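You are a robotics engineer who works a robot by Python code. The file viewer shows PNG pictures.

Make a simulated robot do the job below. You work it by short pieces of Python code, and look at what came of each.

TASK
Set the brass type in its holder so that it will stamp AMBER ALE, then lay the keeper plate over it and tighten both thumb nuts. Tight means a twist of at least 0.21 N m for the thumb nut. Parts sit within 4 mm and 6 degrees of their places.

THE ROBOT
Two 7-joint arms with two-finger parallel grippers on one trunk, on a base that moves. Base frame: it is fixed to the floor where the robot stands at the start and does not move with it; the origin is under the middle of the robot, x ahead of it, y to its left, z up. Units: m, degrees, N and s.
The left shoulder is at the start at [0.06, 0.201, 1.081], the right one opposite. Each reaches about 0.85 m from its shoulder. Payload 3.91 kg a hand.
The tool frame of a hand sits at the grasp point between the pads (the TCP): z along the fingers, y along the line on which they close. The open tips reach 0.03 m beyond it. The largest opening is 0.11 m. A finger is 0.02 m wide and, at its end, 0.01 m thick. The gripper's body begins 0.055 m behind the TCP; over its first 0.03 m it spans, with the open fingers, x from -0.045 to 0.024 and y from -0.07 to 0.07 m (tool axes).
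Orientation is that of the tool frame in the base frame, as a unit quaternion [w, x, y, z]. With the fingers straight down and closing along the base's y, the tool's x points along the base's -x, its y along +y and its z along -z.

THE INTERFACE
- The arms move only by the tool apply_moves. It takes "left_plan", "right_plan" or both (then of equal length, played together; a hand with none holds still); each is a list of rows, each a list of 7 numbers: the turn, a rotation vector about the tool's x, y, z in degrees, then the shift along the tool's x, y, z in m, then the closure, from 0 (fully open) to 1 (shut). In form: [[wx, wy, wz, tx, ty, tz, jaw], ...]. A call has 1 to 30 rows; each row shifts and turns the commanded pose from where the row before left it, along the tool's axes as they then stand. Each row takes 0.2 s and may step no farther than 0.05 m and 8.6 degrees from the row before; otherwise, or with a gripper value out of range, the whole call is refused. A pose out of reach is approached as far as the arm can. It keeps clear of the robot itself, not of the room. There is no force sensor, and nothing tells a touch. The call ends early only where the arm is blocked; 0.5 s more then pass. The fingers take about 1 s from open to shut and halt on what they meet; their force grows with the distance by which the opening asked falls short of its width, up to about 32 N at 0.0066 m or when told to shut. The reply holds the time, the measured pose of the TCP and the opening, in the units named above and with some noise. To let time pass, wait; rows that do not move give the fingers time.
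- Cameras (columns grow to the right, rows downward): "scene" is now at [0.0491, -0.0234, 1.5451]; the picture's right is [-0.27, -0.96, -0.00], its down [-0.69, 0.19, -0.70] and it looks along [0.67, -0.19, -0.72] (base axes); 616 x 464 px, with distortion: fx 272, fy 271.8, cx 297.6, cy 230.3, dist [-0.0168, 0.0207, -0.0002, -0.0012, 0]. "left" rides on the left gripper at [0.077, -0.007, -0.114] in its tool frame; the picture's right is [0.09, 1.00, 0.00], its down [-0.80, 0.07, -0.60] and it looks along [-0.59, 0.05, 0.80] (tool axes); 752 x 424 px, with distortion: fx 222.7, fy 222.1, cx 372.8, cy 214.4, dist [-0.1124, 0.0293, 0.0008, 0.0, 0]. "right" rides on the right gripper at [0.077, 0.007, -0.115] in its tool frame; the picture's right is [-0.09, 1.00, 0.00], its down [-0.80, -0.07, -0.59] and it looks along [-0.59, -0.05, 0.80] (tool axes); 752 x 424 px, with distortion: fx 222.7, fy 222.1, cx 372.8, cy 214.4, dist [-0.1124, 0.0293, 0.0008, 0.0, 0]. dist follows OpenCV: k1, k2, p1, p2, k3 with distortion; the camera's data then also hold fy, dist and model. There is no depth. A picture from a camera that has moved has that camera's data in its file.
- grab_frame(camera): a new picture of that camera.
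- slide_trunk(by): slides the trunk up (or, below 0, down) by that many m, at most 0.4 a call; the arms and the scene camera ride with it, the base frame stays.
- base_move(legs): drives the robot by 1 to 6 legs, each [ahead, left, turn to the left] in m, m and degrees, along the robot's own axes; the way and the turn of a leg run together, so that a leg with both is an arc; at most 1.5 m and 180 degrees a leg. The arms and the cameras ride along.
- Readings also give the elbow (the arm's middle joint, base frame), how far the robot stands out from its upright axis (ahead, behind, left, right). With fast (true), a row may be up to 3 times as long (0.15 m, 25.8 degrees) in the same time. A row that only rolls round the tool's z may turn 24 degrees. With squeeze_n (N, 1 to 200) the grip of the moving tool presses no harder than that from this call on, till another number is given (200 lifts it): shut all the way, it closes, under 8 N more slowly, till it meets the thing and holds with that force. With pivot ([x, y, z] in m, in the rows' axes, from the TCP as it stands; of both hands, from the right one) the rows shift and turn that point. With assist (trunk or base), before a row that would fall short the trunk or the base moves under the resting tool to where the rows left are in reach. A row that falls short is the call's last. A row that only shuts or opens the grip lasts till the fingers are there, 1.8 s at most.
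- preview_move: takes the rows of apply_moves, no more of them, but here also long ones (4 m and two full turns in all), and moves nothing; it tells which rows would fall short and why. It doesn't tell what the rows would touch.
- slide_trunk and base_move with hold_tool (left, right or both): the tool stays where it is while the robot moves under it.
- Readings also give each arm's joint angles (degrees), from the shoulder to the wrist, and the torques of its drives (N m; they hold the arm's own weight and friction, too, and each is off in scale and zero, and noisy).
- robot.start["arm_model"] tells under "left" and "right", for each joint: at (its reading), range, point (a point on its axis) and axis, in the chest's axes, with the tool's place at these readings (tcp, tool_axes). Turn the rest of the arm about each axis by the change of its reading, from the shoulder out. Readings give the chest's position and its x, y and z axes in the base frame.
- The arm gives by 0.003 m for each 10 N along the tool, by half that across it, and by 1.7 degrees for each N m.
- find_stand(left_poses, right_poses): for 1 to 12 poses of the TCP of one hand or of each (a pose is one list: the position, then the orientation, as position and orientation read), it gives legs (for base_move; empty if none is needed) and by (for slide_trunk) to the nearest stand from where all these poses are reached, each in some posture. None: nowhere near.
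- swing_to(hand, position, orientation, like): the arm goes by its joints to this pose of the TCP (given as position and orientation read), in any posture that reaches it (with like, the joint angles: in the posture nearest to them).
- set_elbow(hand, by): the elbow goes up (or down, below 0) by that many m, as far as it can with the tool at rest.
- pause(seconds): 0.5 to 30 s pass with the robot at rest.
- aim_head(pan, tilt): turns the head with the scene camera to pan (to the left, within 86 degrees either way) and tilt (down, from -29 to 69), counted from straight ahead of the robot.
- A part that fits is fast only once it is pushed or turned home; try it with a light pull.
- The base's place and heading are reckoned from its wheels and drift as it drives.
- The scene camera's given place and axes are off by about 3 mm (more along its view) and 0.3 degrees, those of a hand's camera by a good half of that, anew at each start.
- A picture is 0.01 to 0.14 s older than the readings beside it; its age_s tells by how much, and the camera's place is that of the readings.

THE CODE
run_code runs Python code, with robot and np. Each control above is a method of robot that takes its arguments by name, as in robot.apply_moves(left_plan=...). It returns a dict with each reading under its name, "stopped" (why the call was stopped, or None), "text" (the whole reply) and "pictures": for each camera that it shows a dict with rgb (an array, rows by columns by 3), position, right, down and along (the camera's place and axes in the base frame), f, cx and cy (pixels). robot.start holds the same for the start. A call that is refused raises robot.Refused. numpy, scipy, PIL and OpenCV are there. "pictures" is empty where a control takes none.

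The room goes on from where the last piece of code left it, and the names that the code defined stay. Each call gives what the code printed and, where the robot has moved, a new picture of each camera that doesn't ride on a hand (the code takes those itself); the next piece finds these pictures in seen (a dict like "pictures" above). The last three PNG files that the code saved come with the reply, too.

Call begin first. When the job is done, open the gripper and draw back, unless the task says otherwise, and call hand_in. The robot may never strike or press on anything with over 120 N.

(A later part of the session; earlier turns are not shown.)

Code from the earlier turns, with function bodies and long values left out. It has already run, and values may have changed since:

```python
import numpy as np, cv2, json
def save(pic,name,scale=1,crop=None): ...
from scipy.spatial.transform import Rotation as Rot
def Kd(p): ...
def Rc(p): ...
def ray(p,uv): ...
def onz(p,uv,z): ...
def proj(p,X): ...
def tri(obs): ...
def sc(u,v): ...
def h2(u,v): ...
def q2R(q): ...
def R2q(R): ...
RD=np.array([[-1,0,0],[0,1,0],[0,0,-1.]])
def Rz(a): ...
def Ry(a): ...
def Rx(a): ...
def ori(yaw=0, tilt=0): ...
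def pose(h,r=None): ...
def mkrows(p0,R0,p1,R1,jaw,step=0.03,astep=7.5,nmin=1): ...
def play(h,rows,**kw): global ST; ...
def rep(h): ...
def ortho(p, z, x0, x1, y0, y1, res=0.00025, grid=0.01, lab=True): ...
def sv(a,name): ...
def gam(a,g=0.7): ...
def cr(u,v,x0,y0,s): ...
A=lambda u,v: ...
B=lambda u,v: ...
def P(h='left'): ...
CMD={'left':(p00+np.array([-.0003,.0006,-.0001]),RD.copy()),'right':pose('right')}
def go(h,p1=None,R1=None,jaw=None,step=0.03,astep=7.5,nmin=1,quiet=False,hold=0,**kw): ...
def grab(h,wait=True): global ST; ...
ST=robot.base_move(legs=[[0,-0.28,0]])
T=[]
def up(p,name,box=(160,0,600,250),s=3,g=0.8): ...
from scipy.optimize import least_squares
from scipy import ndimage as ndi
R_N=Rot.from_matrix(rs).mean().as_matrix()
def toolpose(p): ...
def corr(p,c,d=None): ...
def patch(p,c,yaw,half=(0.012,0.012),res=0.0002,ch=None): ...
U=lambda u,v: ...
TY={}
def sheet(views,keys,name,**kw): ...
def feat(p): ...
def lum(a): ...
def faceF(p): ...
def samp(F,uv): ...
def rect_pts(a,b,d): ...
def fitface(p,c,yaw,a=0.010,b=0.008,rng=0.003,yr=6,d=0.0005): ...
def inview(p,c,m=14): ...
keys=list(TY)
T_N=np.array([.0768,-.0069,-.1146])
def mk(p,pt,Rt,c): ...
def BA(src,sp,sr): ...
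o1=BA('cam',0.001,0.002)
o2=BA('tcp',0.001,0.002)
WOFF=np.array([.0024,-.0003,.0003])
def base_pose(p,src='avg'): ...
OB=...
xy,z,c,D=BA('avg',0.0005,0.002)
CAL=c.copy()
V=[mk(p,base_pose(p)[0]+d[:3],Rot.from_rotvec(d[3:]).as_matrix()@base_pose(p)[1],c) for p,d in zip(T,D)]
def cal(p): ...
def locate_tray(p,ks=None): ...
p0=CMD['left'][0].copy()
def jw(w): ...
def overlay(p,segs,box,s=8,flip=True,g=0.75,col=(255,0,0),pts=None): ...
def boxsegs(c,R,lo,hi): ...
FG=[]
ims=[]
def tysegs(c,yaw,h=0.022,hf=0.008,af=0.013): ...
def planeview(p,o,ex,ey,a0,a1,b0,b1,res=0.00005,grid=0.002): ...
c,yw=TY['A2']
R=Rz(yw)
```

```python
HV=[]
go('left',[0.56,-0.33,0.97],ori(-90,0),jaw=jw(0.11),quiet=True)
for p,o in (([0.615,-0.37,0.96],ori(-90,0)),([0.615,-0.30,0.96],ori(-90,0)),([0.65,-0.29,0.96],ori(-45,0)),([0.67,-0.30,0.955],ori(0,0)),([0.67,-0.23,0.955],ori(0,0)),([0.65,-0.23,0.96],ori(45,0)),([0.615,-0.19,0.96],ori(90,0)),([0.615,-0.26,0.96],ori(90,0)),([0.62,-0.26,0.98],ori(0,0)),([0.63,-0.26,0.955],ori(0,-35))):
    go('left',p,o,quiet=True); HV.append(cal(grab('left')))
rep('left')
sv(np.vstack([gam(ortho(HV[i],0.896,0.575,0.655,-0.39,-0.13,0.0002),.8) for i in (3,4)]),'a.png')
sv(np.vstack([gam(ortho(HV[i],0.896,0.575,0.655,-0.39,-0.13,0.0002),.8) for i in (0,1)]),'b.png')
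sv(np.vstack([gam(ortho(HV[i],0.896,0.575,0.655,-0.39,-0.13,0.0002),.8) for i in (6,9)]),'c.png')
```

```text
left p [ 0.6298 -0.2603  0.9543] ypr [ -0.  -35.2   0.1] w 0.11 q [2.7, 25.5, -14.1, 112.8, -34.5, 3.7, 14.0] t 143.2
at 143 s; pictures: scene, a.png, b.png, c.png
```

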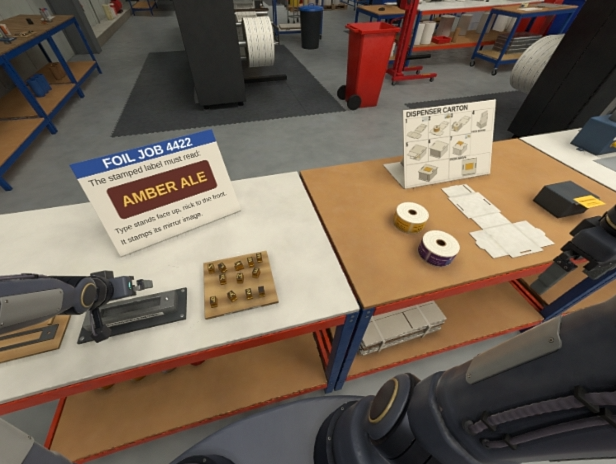

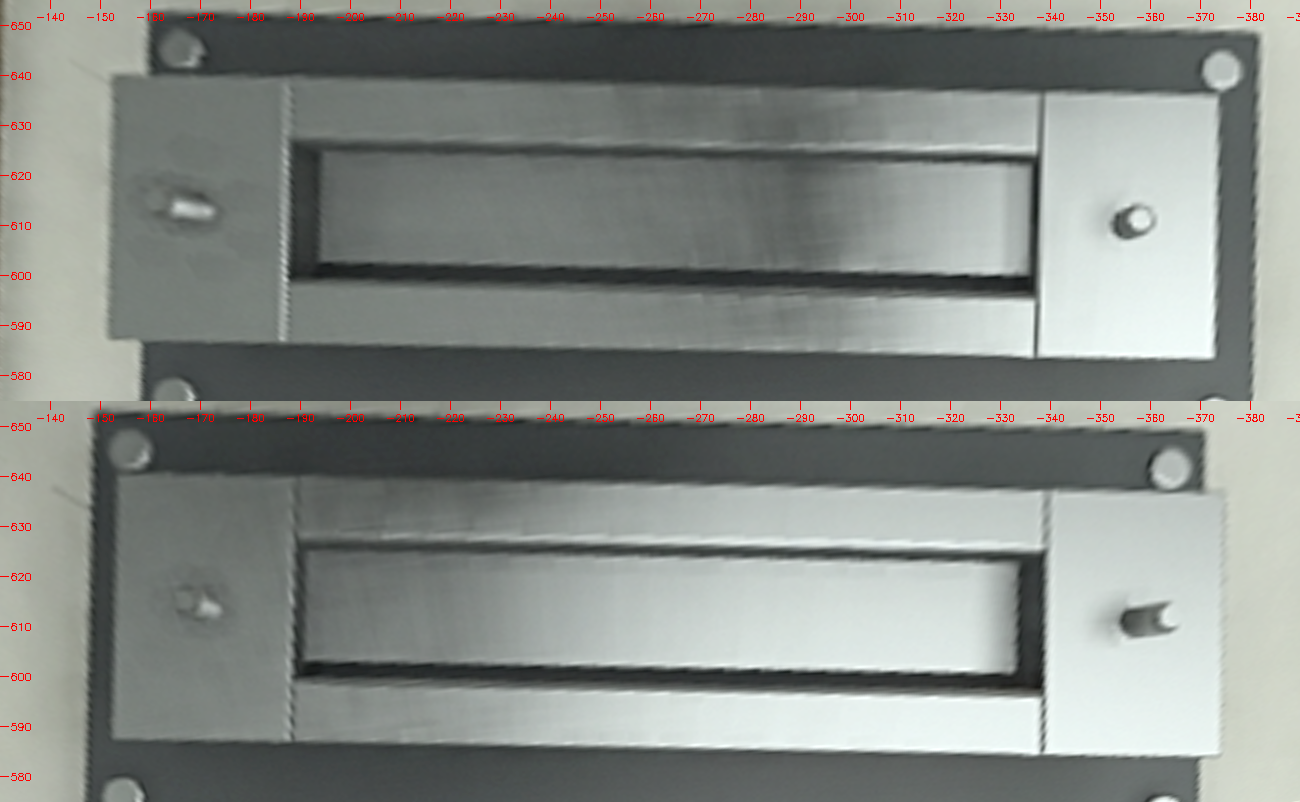

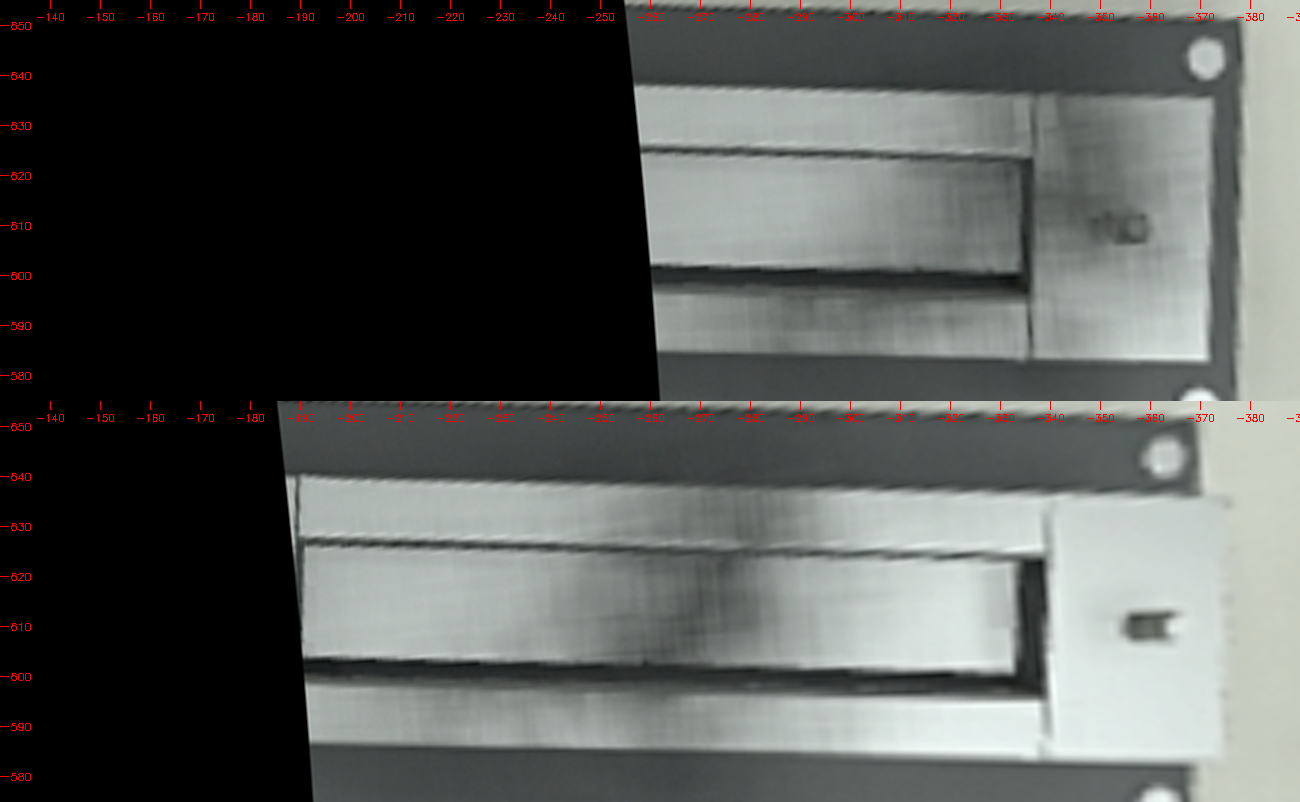

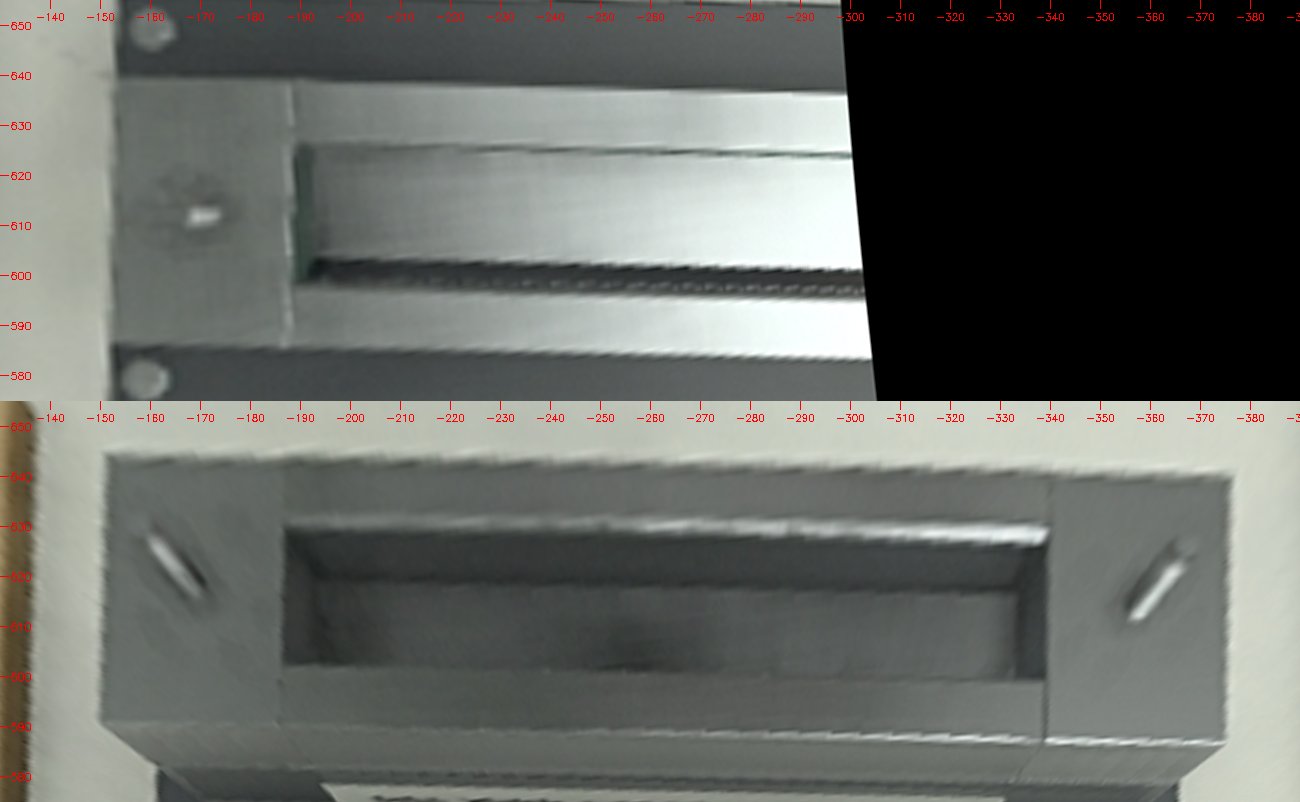

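```python
def gray(p):
    p=p.get('raw',p)
    if 'G' not in p: p['G']=p['rgb'].astype(np.float32)@np.array([.3,.59,.11],np.float32)
    return p['G']
def handmask(p):
    raw=p.get('raw',p)
    if 'mask' in raw: return raw['mask']
    q=cal(raw); pt,Rt=q['tool']; w=raw['w']; m=np.zeros((424,752),np.uint8)
    import itertools
    bs=[((-.045,-.075,-.12),(.026,.075,-.053))]
    for s in (1,-1):
        bs+=[((-.012,s*(w/2-.001),-.06),(.012,s*(w/2+.012),.032)),((-.014,s*(w/2),-.06),(.014,s*(w/2+.018),.008))]
    for lo,hi in bs:
        X=np.array(list(itertools.product(*[np.linspace(a,b,5) for a,b in zip(lo,hi)])))@Rt.T+pt
        uv=proj(q,X); uv=uv[np.abs(uv).max(1)<3000]
        cv2.fillConvexPoly(m,cv2.convexHull(uv.astype(np.int32)),1)
    m[244:]=1
    m=cv2.dilate(m,np.ones((5,5),np.uint8)); m[:3]=1;m[:,:4]=1;m[:,-4:]=1
    raw['mask']=m; return m
def free(p,uv):
    m=handmask(p); u=np.clip(np.round(uv).astype(int),0,[751,423]); return m[u[...,1],u[...,0]]==0
def edgesearch(p,X,Tn,rng=3.,thr=6.,F=None,sign=None,Nw=None):
    # X points, Tn tangents (3D); returns target pixels, pixel normals, ok
    F=gray(p) if F is None else F
    uv=proj(p,X); t=proj(p,X+Tn*1e-4)-uv; t/=np.linalg.norm(t,axis=1)[:,None]+1e-12
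    n=np.c_[-t[:,1],t[:,0]]
    if Nw is not None:
        n*=np.sign(((proj(p,X+Nw*1e-4)-uv)*n).sum(1))[:,None]
    s=np.arange(-rng-.75,rng+.76,.125)
    pr=np.mean([samp(F,uv[:,None]+s[None,:,None]*n[:,None]+k*t[:,None]) for k in (-1.5,-.5,.5,1.5)],0)
    g=pr[:,12:]-pr[:,:-12]; ss=s[6:-6]
    g=np.abs(g) if sign is None else g*np.reshape(sign,(-1,1))
    g=ndi.gaussian_filter1d(g,2,axis=1,mode='nearest')
    i=g.argmax(1); ok=(g.max(1)>thr)&(i>0)&(i<len(ss)-1)&free(p,uv)
    return uv+ss[i][:,None]*n,n,ok
def rectedges(c,yaw,a,b,na=12,nb=30):
    R=Rz(yaw); X=[];Tn=[];N=[]
    for s in (1,-1):
        for u in np.linspace(-.96,.96,nb): X.append([s*a,u*b,0]);Tn.append([0,1,0]);N.append([s,0,0])
        for u in np.linspace(-.85,.85,na): X.append([u*a,s*b,0]);Tn.append([1,0,0]);N.append([0,s,0])
    return np.array(X)@R.T+c,np.array(Tn)@R.T,np.array(N)@R.T
# cx,cy,yaw,ztop,Wo,Lo, plate: dx,dy,z,W,L
def holdermodel(h):
    c=np.array([h[0],h[1],h[3]]); yw=np.degrees(h[2])
    a=rectedges(c,yw,h[4],h[5]); c2=c+Rz(yw)@[h[6],h[7],0]; c2[2]=h[8]
    b=rectedges(c2,yw,h[9],h[10])
    return [np.r_[u,v] for u,v in zip(a,b)]
def shift(p,d):
    pt,Rt=base_pose(p)
    return mk(p,pt+d[:3],Rot.from_rotvec(d[3:]).as_matrix()@Rt,CAL)
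def occluded_by_block(p,X,h):
    c=np.array([h[0],h[1],h[3]]); R=Rz(np.degrees(h[2])); o=p['position']; hit=np.zeros(len(X),bool)
    for z in np.linspace(h[3],h[8]+.004,8):
        Y=o+(X-o)*((z-o[2])/(X[:,2]-o[2]))[:,None]; Y=(Y-c)@R
        hit|=(np.abs(Y[:,0])<h[4]+.002)&(np.abs(Y[:,1])<h[5]+.002)
    return hit&(X[:,2]<h[3]-.005)
def fitmodel(views,model,h0,sel,rngs=(5,3,1.5,1.5),fix=(),sp=.0004,sr=.0008):
    h=np.array(h0,float); D=np.zeros((len(views),6)); n=len(h); fr=[i for i in range(n) if i not in fix]
    for rng in rngs:
        X,Tn,N=model(h); E=[]
        for p,d in zip(views,D):
            q=shift(p,d); t,nn,ok=edgesearch(q,X,Tn,rng); ok&=sel(q,X,N,h); E.append((t[ok],nn[ok],ok))
        def res(x):
            hh=h.copy(); hh[fr]=x[:len(fr)]; X=model(hh)[0]; DD=x[len(fr):].reshape(-1,6)
            r=[((proj(shift(p,d),X[e[2]])-e[0])*e[1]).sum(1)/.3 for p,d,e in zip(views,DD,E) if e[2].any()]
            return np.concatenate(r+[(DD[:,:3]/sp).ravel(),(DD[:,3:]/sr).ravel()])
        s=least_squares(res,np.r_[h[fr],D.ravel()],loss='soft_l1',x_scale=.001,max_nfev=30)
        h[fr]=s.x[:len(fr)]; D=s.x[len(fr):].reshape(-1,6)
    r=s.fun[:-D.size]*.3
    print('n',len(r),'median px',np.median(np.abs(r)).round(3),'D mm',(D[:,:3].std(0)*1000).round(2))
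    return h,D
hsel=lambda q,X,N,h:(((q['position']-X)*N).sum(1)<0)&~occluded_by_block(q,X,h)
h0=[0.6115,-0.263,np.radians(-0.95),0.900,0.0257,0.108,0,0,0.866,0.0505,0.132]
HM,D=fitmodel(HV,holdermodel,h0,hsel); print(HM,np.degrees(HM[2]))
HVs=[shift(p,d) for p,d in zip(HV,D)]
def hview(p,z,a0=-.035,a1=.035,b0=-.12,b1=.12,res=.00017):
    R=Rz(np.degrees(HM[2]))
    return planeview(p,np.array([HM[0],HM[1],z]),-R[:,1],R[:,0],b0,b1,a0,a1,res,0.005)
sv(np.vstack([hview(HVs[i],HM[3],-.03,.03) for i in (3,4,1)]),'a.png')
```

```text
n 1030 median px 0.124 D mm [0.36 0.53 0.68]
[ 0.6114 -0.2631 -0.02    0.8997  0.0259  0.1086  0.     -0.0001  0.8662  0.0502  0.131 ] -1.1452783806910496
at 143 s; pictures: a.png
```

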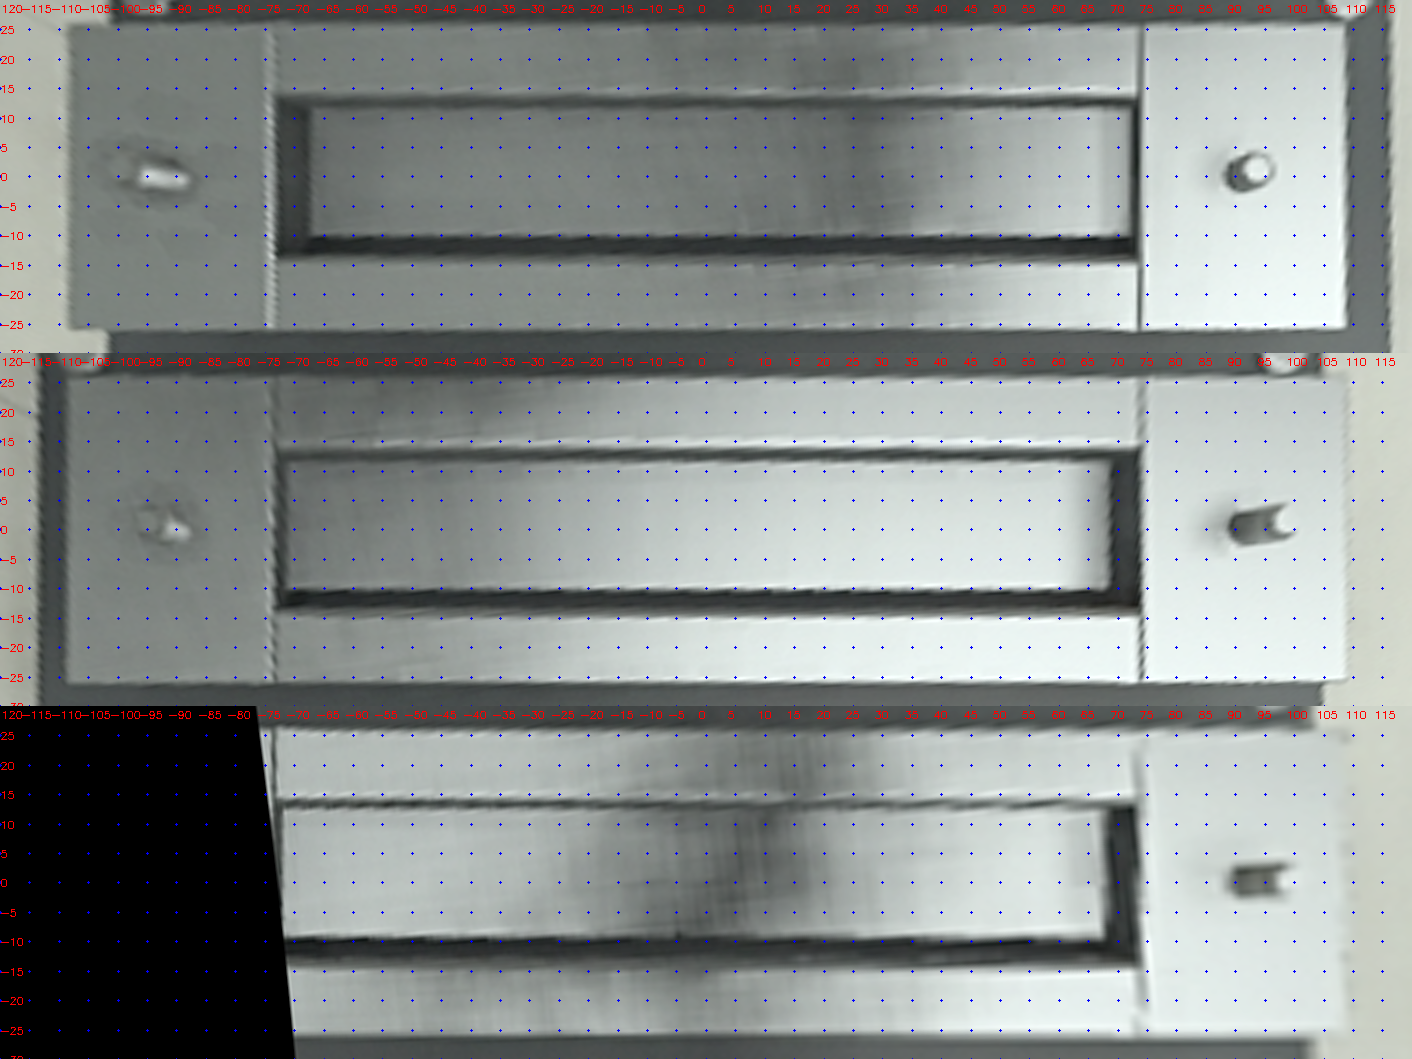

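```python
print((D[:,:3]*1000).round(2))
ORDER=['A1','M','B','E1','R','sp','A2','L','E2']
XOFF=0.003; GD=0.0105
def wrap(a): return (a+180)%360-180
def pickpose(k):
    c,yw=TY[k]; R=ori(wrap(yw-90),0)
    return c+R@np.array([XOFF,0,0])+np.array([0,0,0.03-GD]),R
def polydist(P,Q):
    def dens(P): return np.vstack([np.linspace(P[i],P[(i+1)%4],40) for i in range(4)])
    a,b=dens(P),dens(Q); return np.sqrt(((a[:,None]-b[None])**2).sum(2)).min()
left=set(TY)
for k in ORDER:
    p,R=pickpose(k); left.discard(k); m=[]
    for s in (1,-1):
        Fq=np.array([p+R@[x,s*y,0] for x,y in ((-.01,.01),(.01,.01),(.01,.026),(-.01,.026))])[:,:2]
        for j in left:
            Q=np.array([TY[j][0]+Rz(TY[j][1])@[x,y,0] for x,y in ((-.013,-.008),(.013,-.008),(.013,.008),(-.013,.008))])[:,:2]
            m.append((round(polydist(Fq,Q)*1000,1),j))
    print(k,sorted(m)[:2])
go('left',[0.62,-0.28,0.98],ori(0,0),quiet=True)
p,R=pickpose('A1')
go('left',p+[0,0,0.06],R,jaw=jw(0.03),quiet=True)
go('left',p+[0,0,0.022],R)
g=grab('left'); q=cal(g); pv,n=locate_tray(g); print(n,(pv-CMD['left'][0])*1000)
sv(overlay(shift(g,np.r_[pv-q['tool'][0],0,0,0]),sum([tysegs(*TY[k],.024,.010) for k in ('A1','S','P')],[]),(280,110,470,250),7),'a.png')
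```

```text
[[ 0.14 -1.39  0.05]
 [-0.19  0.03 -0.05]
 [ 0.55  0.7   0.86]
 [ 0.11  0.19  0.4 ]
 [-0.28 -0.19  0.56]
 [-0.61 -0.07 -0.54]
 [ 0.45  0.25 -0.22]
 [-0.19  0.26  0.05]
 [ 0.37 -0.47 -1.75]
 [-0.27 -0.05 -0.13]]
A1 [(np.float64(19.3), 'P'), (np.float64(20.4), 'S')]
M [(np.float64(8.3), 'A2'), (np.float64(21.2), 'S')]
B [(np.float64(4.7), 'E1'), (np.float64(8.1), 'E2')]
E1 [(np.float64(14.7), 'E2'), (np.float64(28.1), 'sp')]
R [(np.float64(2.0), 'L'), (np.float64(14.4), 'N')]
sp [(np.float64(13.3), 'S'), (np.float64(14.7), 'S')]
A2 [(np.float64(9.7), 'L'), (np.float64(30.2), 'E2')]
L [(np.float64(1.0), 'N'), (np.float64(18.5), 'N')]
E2 [(np.float64(85.5), 'S'), (np.float64(120.5), 'S')]
left p [ 0.5779 -0.5195  0.9384] ypr [-62.    0.1   0.2] w 0.0301 q [-11.6, 44.9, 14.4, 95.1, -35.9, 55.0, -14.8] t 148.2
    err mm [-1.7 -1.7  0.8] deg 0.23
4 [-0.5784 -0.4337  0.1551]
at 149 s; pictures: scene, a.png
```

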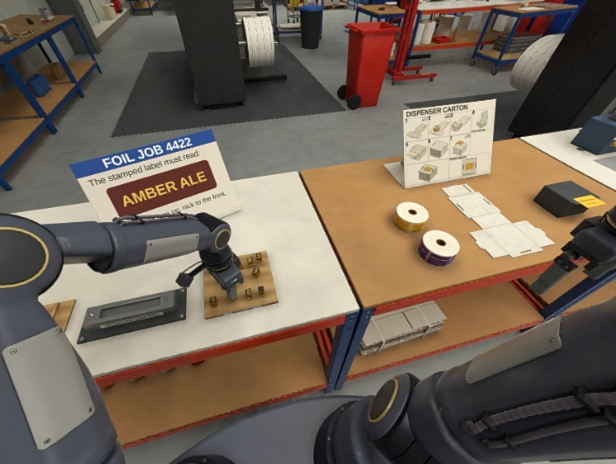

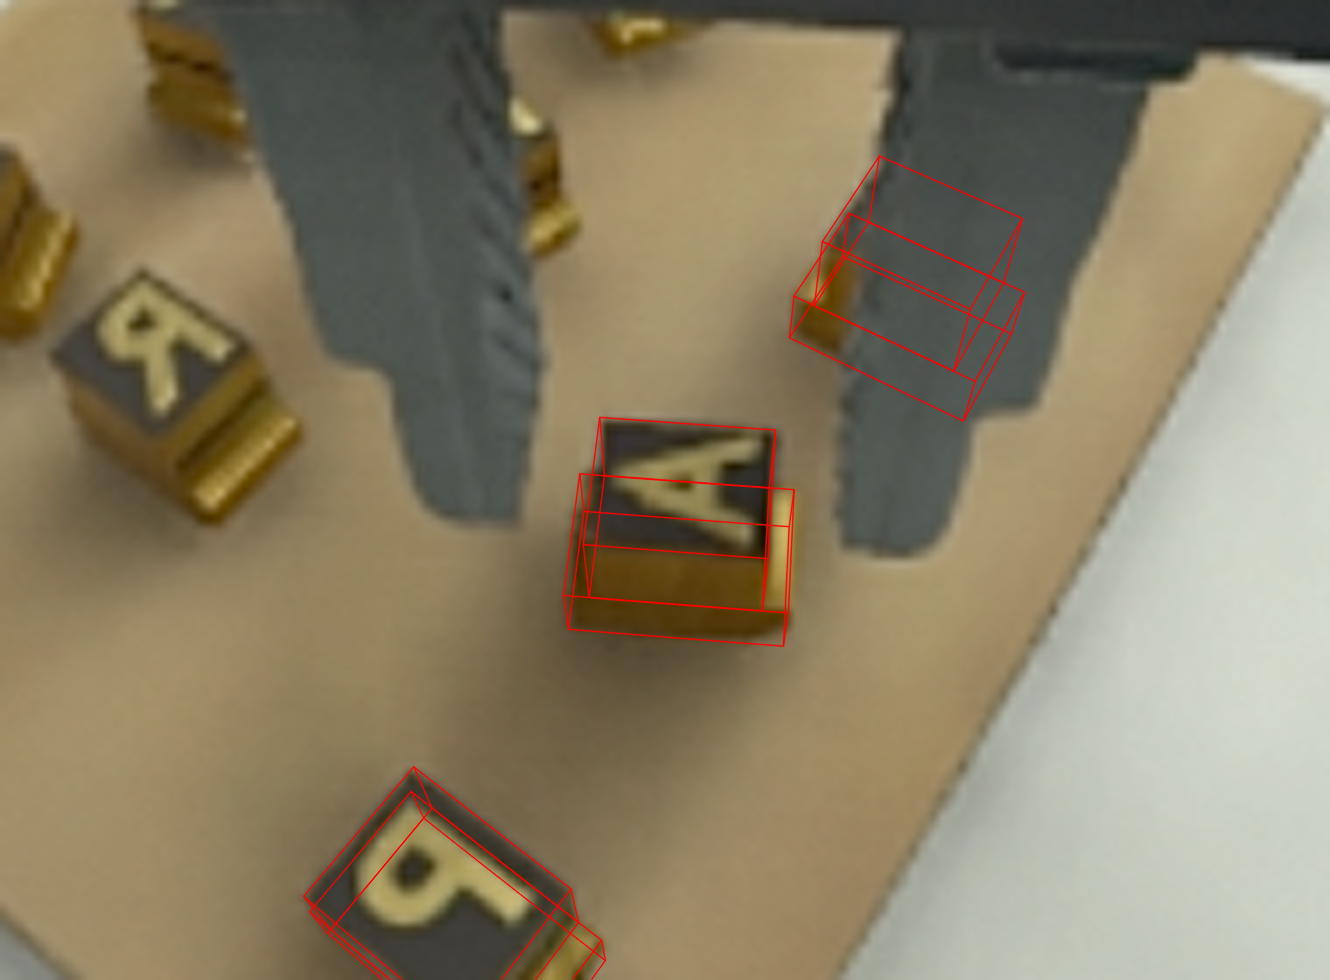

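```python
e=pv-CMD['left'][0]
go('left',p-e*0.7,R,step=0.008)
g0=grab('left'); pv,n=locate_tray(g0); print('at grip',n,(pv-p)*1000)
go('left',jaw=1.0,squeeze_n=18)
g1=grab('left'); pv1,n=locate_tray(g1,[k for k in TY if k!='A1']); print('closed',n,(pv1-p)*1000)
go('left',CMD['left'][0]+[0,0,0.05],step=0.012)
g2=grab('left')
def heldpose(q,off):
    pt,Rt=q['tool']
    Rty=Rt@RD.T@Rz(90)   # type axes (x toward the letter's top)
    return pt+Rt@off,Rty
def heldsegs(q,off):
    c,Rty=heldpose(q,off)
    return boxsegs(c,Rty,(-.01,-.008,-.014),(.01,.008,0))+boxsegs(c,Rty,(-.013,-.008,-.024),(.013,.008,-.014))
OFF=q2R(R2q(g1['tcp'][1])).T@(TY['A1'][0]-pv1); print(OFF); OFF[1]=0
sv(np.hstack([overlay(cal(g),heldsegs(cal(g),OFF),(340,160,410,240),10) for g in (g1,g2)]),'a.png')
```

```text
left p [ 0.5803 -0.5181  0.9159] ypr [-62.    0.1   0.2] w 0.0301 q [-11.3, 47.3, 13.1, 95.5, -37.3, 52.0, -14.1] t 149.7
    err mm [ 0.3 -0.6  0.4] deg 0.23
at grip 4 [ 0.3503 -0.1463 -1.0721]
left p [ 0.5806 -0.5167  0.9141] ypr [-62.1  -0.2   0.1] w 0.0192 q [-11.1, 47.3, 13.2, 95.6, -37.2, 51.7, -14.3] t 151.5
    err mm [ 0.6  0.8 -1.4] deg 0.25
closed 3 [ 0.4066  0.2286 -0.6295]
left p [ 0.5798 -0.5187  0.9653] ypr [-62.1  -0.4   0.1] w 0.0192 q [-11.0, 42.2, 16.7, 93.9, -34.8, 58.9, -15.8] t 153.3
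    err mm [-0.2 -1.2 -0.2] deg 0.38
[-0.0029 -0.0005  0.0189]
at 154 s; pictures: scene, a.png
```

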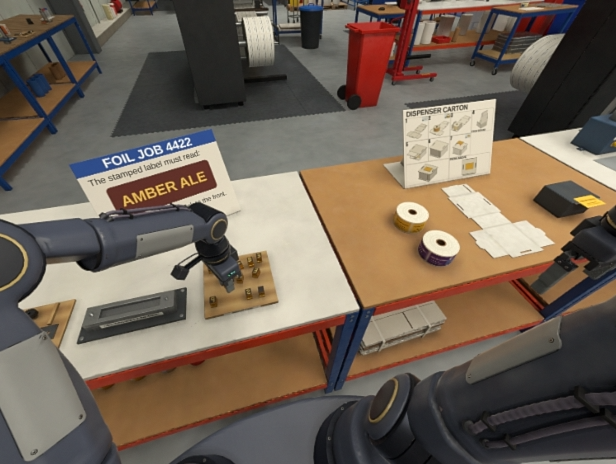

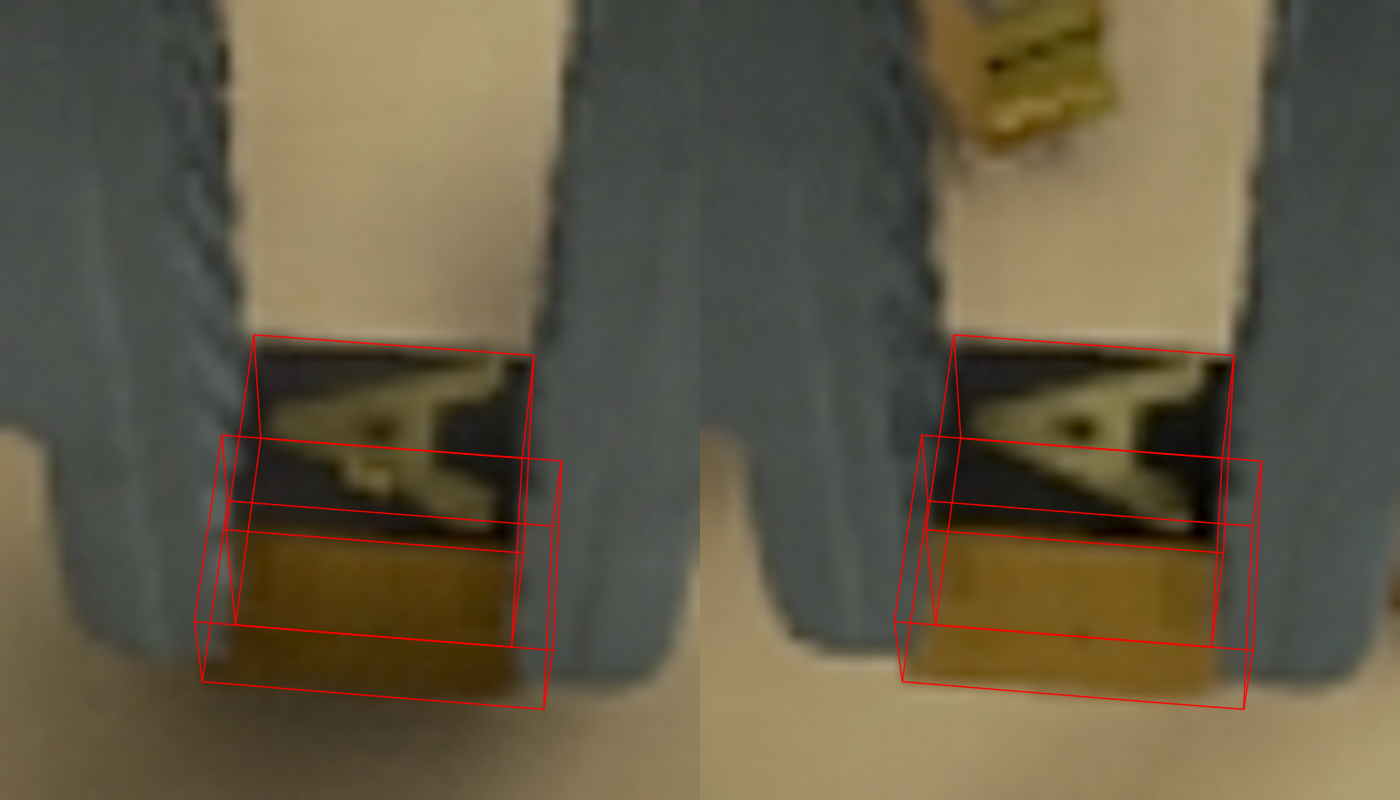

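```python
def HR(): return Rz(np.degrees(HM[2]))
def H2W(x,y,z): return np.array([HM[0],HM[1],HM[3]])+HR()@np.array([x,y,z])
def W2H(X): return (np.array(X)-np.array([HM[0],HM[1],HM[3]]))@HR()
def locate_holder(g,extra=None,rngs=(3,1.5,1.2)):
    d=np.zeros(6); X,Tn,N=holdermodel(HM)
    for rng in rngs:
        q=shift(g,d); t,nn,ok=edgesearch(q,X,Tn,rng); ok&=hsel(q,X,N,HM)
        if extra is not None: ok&=extra(q,X,N)
        def res(d): return np.r_[((proj(shift(g,d),X[ok])-t[ok])*nn[ok]).sum(1)/.4,d[:3]/.0005,d[3:]/.0008]
        d=least_squares(res,d,loss='soft_l1',x_scale=.001).x
    q=shift(g,d); q['n']=(int(ok.sum()),int((ok&(np.abs(N[:,1])>.5)).sum())); q['d']=d
    return q
def holdersegs():
    return boxsegs(H2W(0,0,0),HR(),(-.01375,-.0735,0),(.01375,.0735,1e-8))+boxsegs(H2W(0,0,0),HR(),(-HM[4],-HM[5],0),(HM[4],HM[5],1e-8))
def Rplace(): return ori(np.degrees(HM[2])-90,0)
def tcp_for(x,y,zb):
    # TCP so that the held type's centre is at holder (x,y), its bottom zb over the holder's top
    return H2W(x,y,zb+0.024)-Rplace()@OFF
def state(g):
    q=locate_holder(g); c,Rty=heldpose(q,OFF); b=W2H(c-Rty[:,2]*0.024)
    e=Rot.from_matrix(HR().T@Rty).as_euler('ZYX',degrees=True)
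    print('  foot at',(b*1000).round(2),'ypr',e.round(2),'n',q['n'],'d',(q['d'][:3]*1000).round(2),'vis-cmd',((q['tool'][0]-CMD['left'][0])*1000).round(2))
    return q,b,e
def show(q,name='a.png',held=True,box=(280,100,470,250),s=7):
    sv(overlay(q,[(a,b,(0,255,0)) for a,b in holdersegs()]+(heldsegs(q,OFF) if held else []),box,s),name)
go('left',tcp_for(0,-0.0625,0.03),Rplace(),quiet=True)
go('left',tcp_for(0,-0.0625,0.004),step=0.008)
q,b,e=state(grab('left')); show(q)
```

```text
left p [ 0.6104 -0.3233  0.9446] ypr [-91.    0.2   0.2] w 0.0192 q [15.7, 36.5, 18.9, 93.3, -38.1, 57.7, -68.6] t 157.0
    err mm [ 0.2 -0.7 -2. ] deg 0.29
  foot at [ -0.22 -62.02   3.04] ypr [ 0.23 -0.13  0.29] n (66, 5) d [0.07 0.24 0.3 ] vis-cmd [-0.32  0.27 -0.95]
at 158 s; pictures: scene, a.png
```

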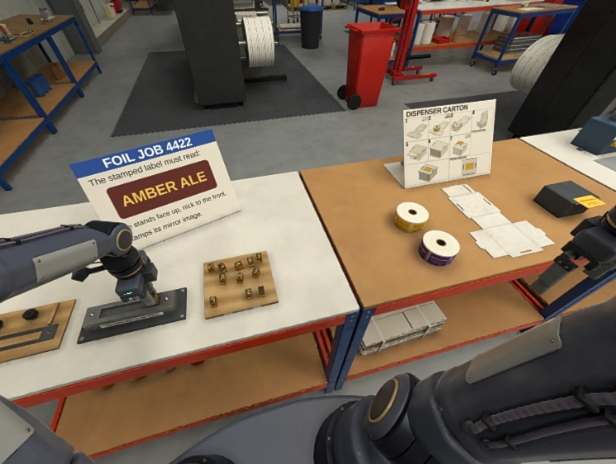

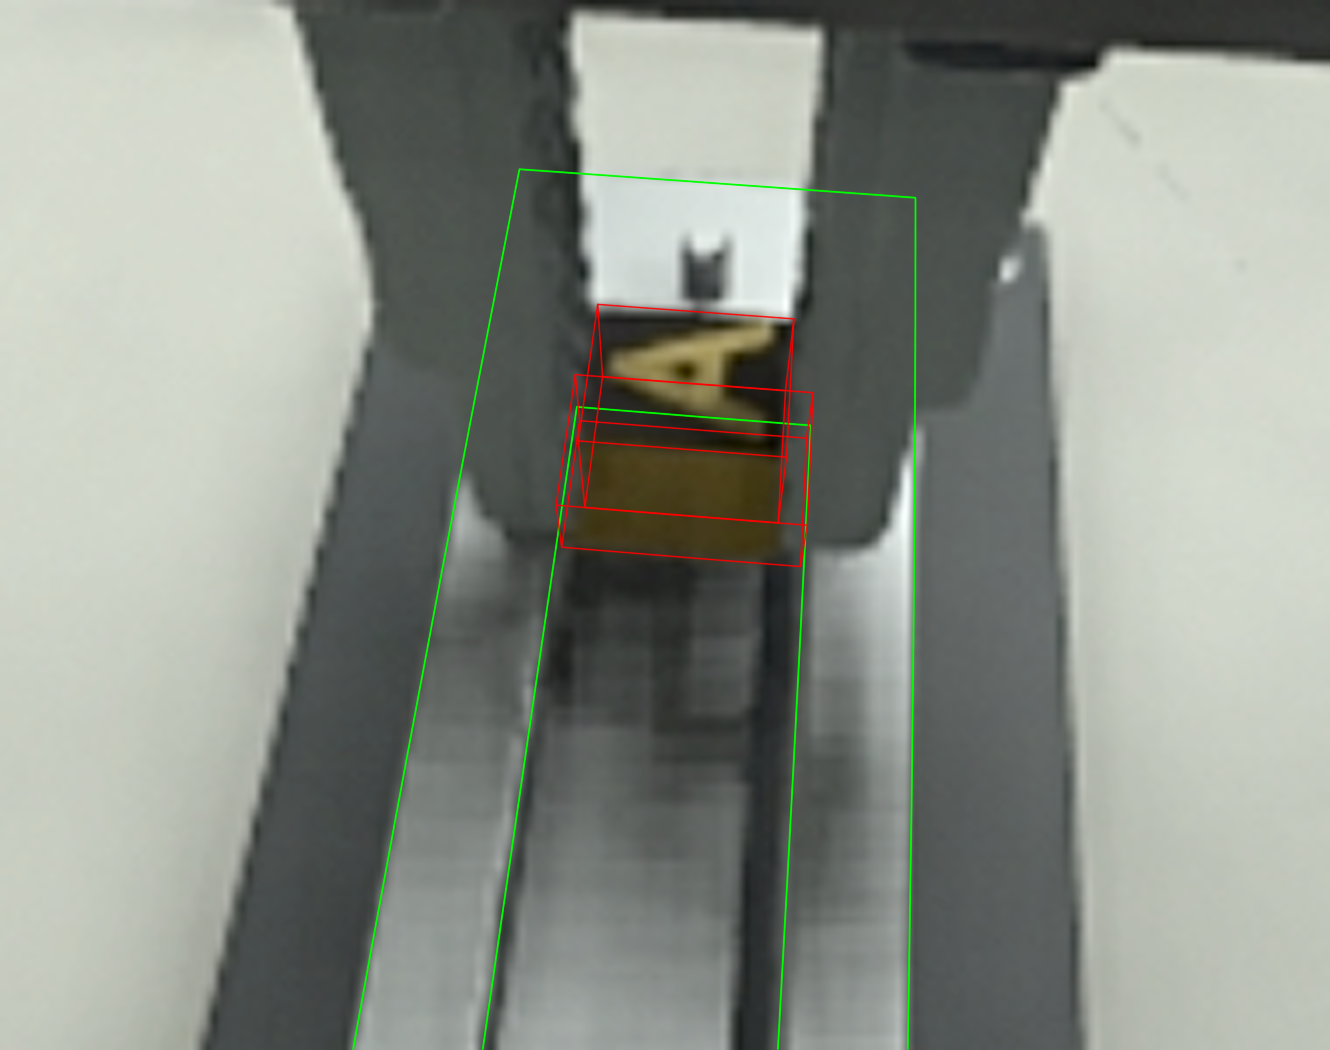

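```python
for zb in (-0.002,-0.006,-0.008,-0.0095):
    go('left',tcp_for(0.0001,-0.0625,zb),step=0.003,quiet=True)
    g=grab('left'); print(zb,ST['left_joint torques'],g['w']); q,b,e=state(g)
    if b[2]-zb>0.0012: break
show(q)
```

```text
-0.002 [-4.9, -13.56, 3.66, -4.73, 0.0, 0.09, -0.03] 0.0192
  foot at [ -0.16 -62.12  -2.21] ypr [ 0.17 -0.13  0.19] n (66, 5) d [-0.06 -0.38  0.48] vis-cmd [-0.37  0.25 -0.2 ]
-0.006 [-5.01, -13.89, 3.48, -4.48, -0.01, 0.12, -0.01] 0.0192
  foot at [ -0.14 -62.35  -7.07] ypr [ 0.2  -0.21  0.27] n (60, 0) d [-0.    0.    0.17] vis-cmd [-0.41 -0.04 -1.06]
-0.008 [-5.15, -13.86, 3.72, -4.71, -0.03, -0.05, -0.01] 0.0192
  foot at [  0.3  -61.58  -8.73] ypr [ 0.17 -0.16  0.24] n (61, 0) d [-0.69  0.01  0.59] vis-cmd [ 0.09  0.74 -0.72]
-0.0095 [-4.82, -13.42, 3.55, -4.28, 0.01, 0.04, -0.02] 0.0192
  foot at [  0.32 -62.22 -10.06] ypr [ 0.19 -0.21  0.22] n (61, 0) d [-0.46  0.01  0.24] vis-cmd [ 0.05  0.11 -0.55]
at 162 s; pictures: scene, a.png
```

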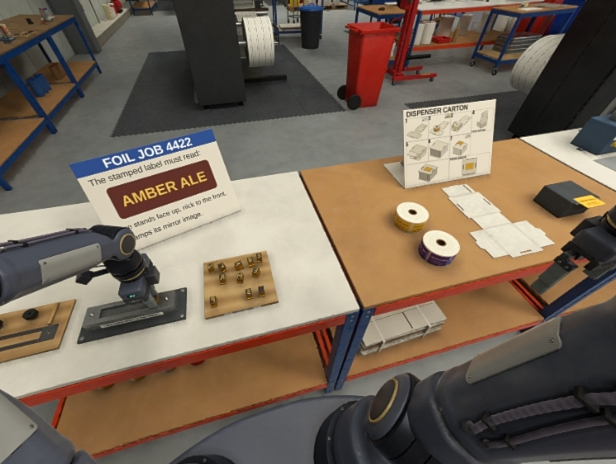

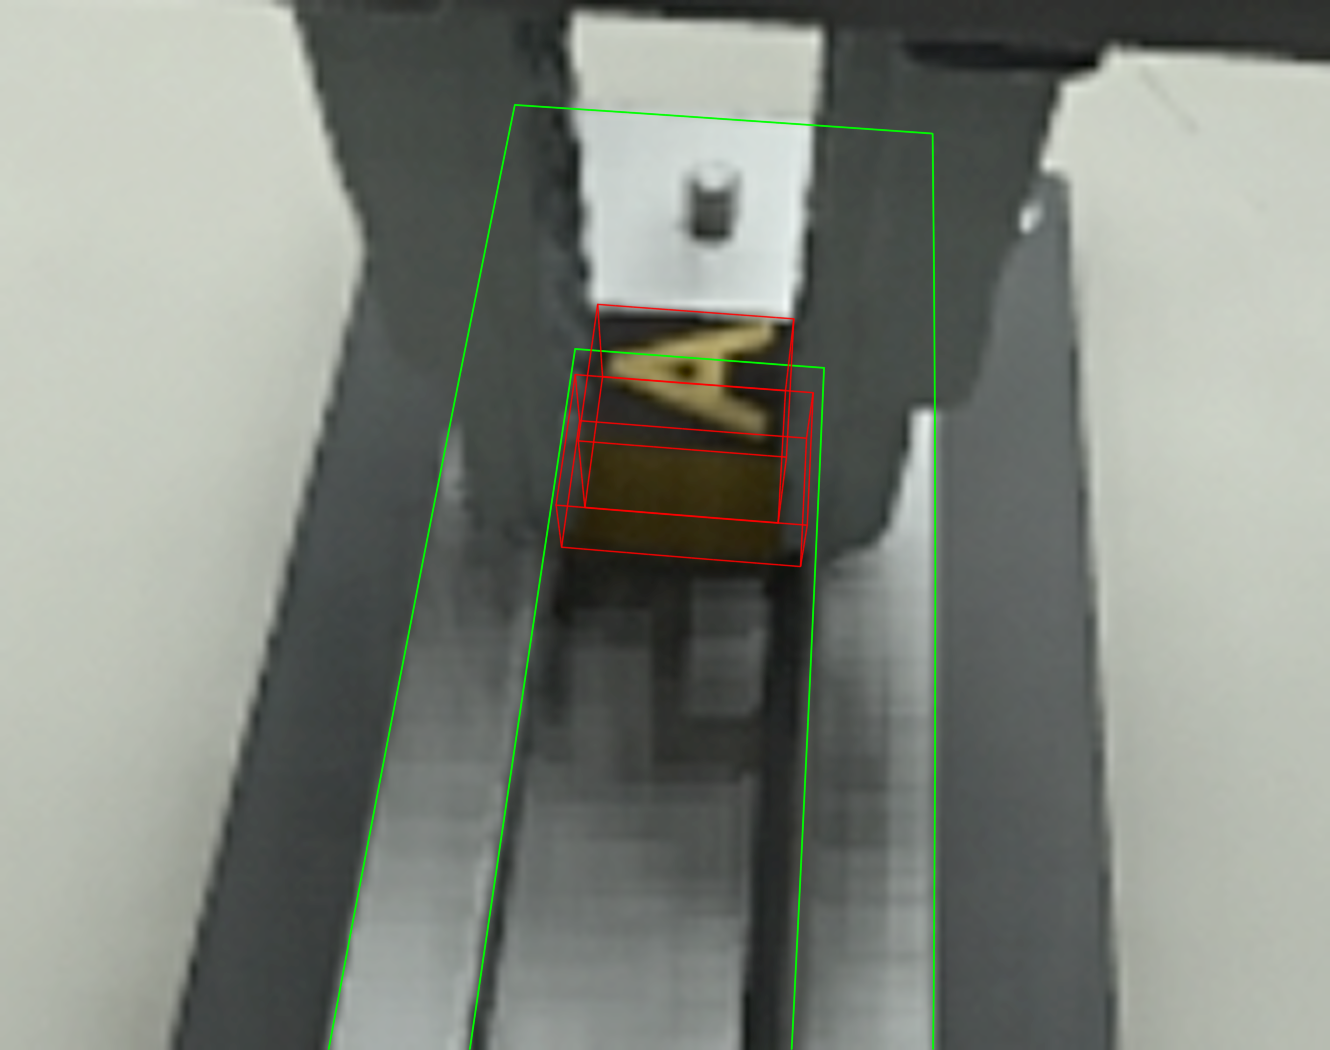

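```python
go('left',tcp_for(0.0,-0.0665,-0.009),step=0.002,quiet=True)
g=grab('left'); print(ST['left_joint torques'],g['w']); q,b,e=state(g)
go('left',jaw=jw(0.028),quiet=True)
go('left',CMD['left'][0]+[0,0,0.03],step=0.008,quiet=True)
go('left',H2W(0,-0.12,0.05),quiet=True)
g=grab('left'); q=locate_holder(g)
SET={}
def measure_set(q,k,y,x=0,z=0.014):
    c,yw,s=fitface(q,H2W(x,y,z),np.degrees(HM[2]),rng=0.0028,yr=4)
    print('  ',k,'at',(W2H(c)*1000).round(2),'yaw',round(yw-np.degrees(HM[2]),1),'score',round(float(s)))
    return W2H(c)
measure_set(q,'A1',-0.0655)
sv(overlay(q,[(a,b,(0,255,0)) for a,b in holdersegs()],(280,0,470,150),7),'a.png')
```

```text
[-4.9, -13.63, 3.59, -4.68, 0.0, 0.09, 0.01] 0.0192
  foot at [  0.05 -65.61  -9.58] ypr [ 0.18 -0.23  0.21] n (60, 0) d [-0.34  0.01  1.06] vis-cmd [-0.11  0.74 -0.57]
   A1 at [ -0.14 -63.5   14.  ] yaw -0.5 score 42
at 167 s; pictures: scene, a.png
```

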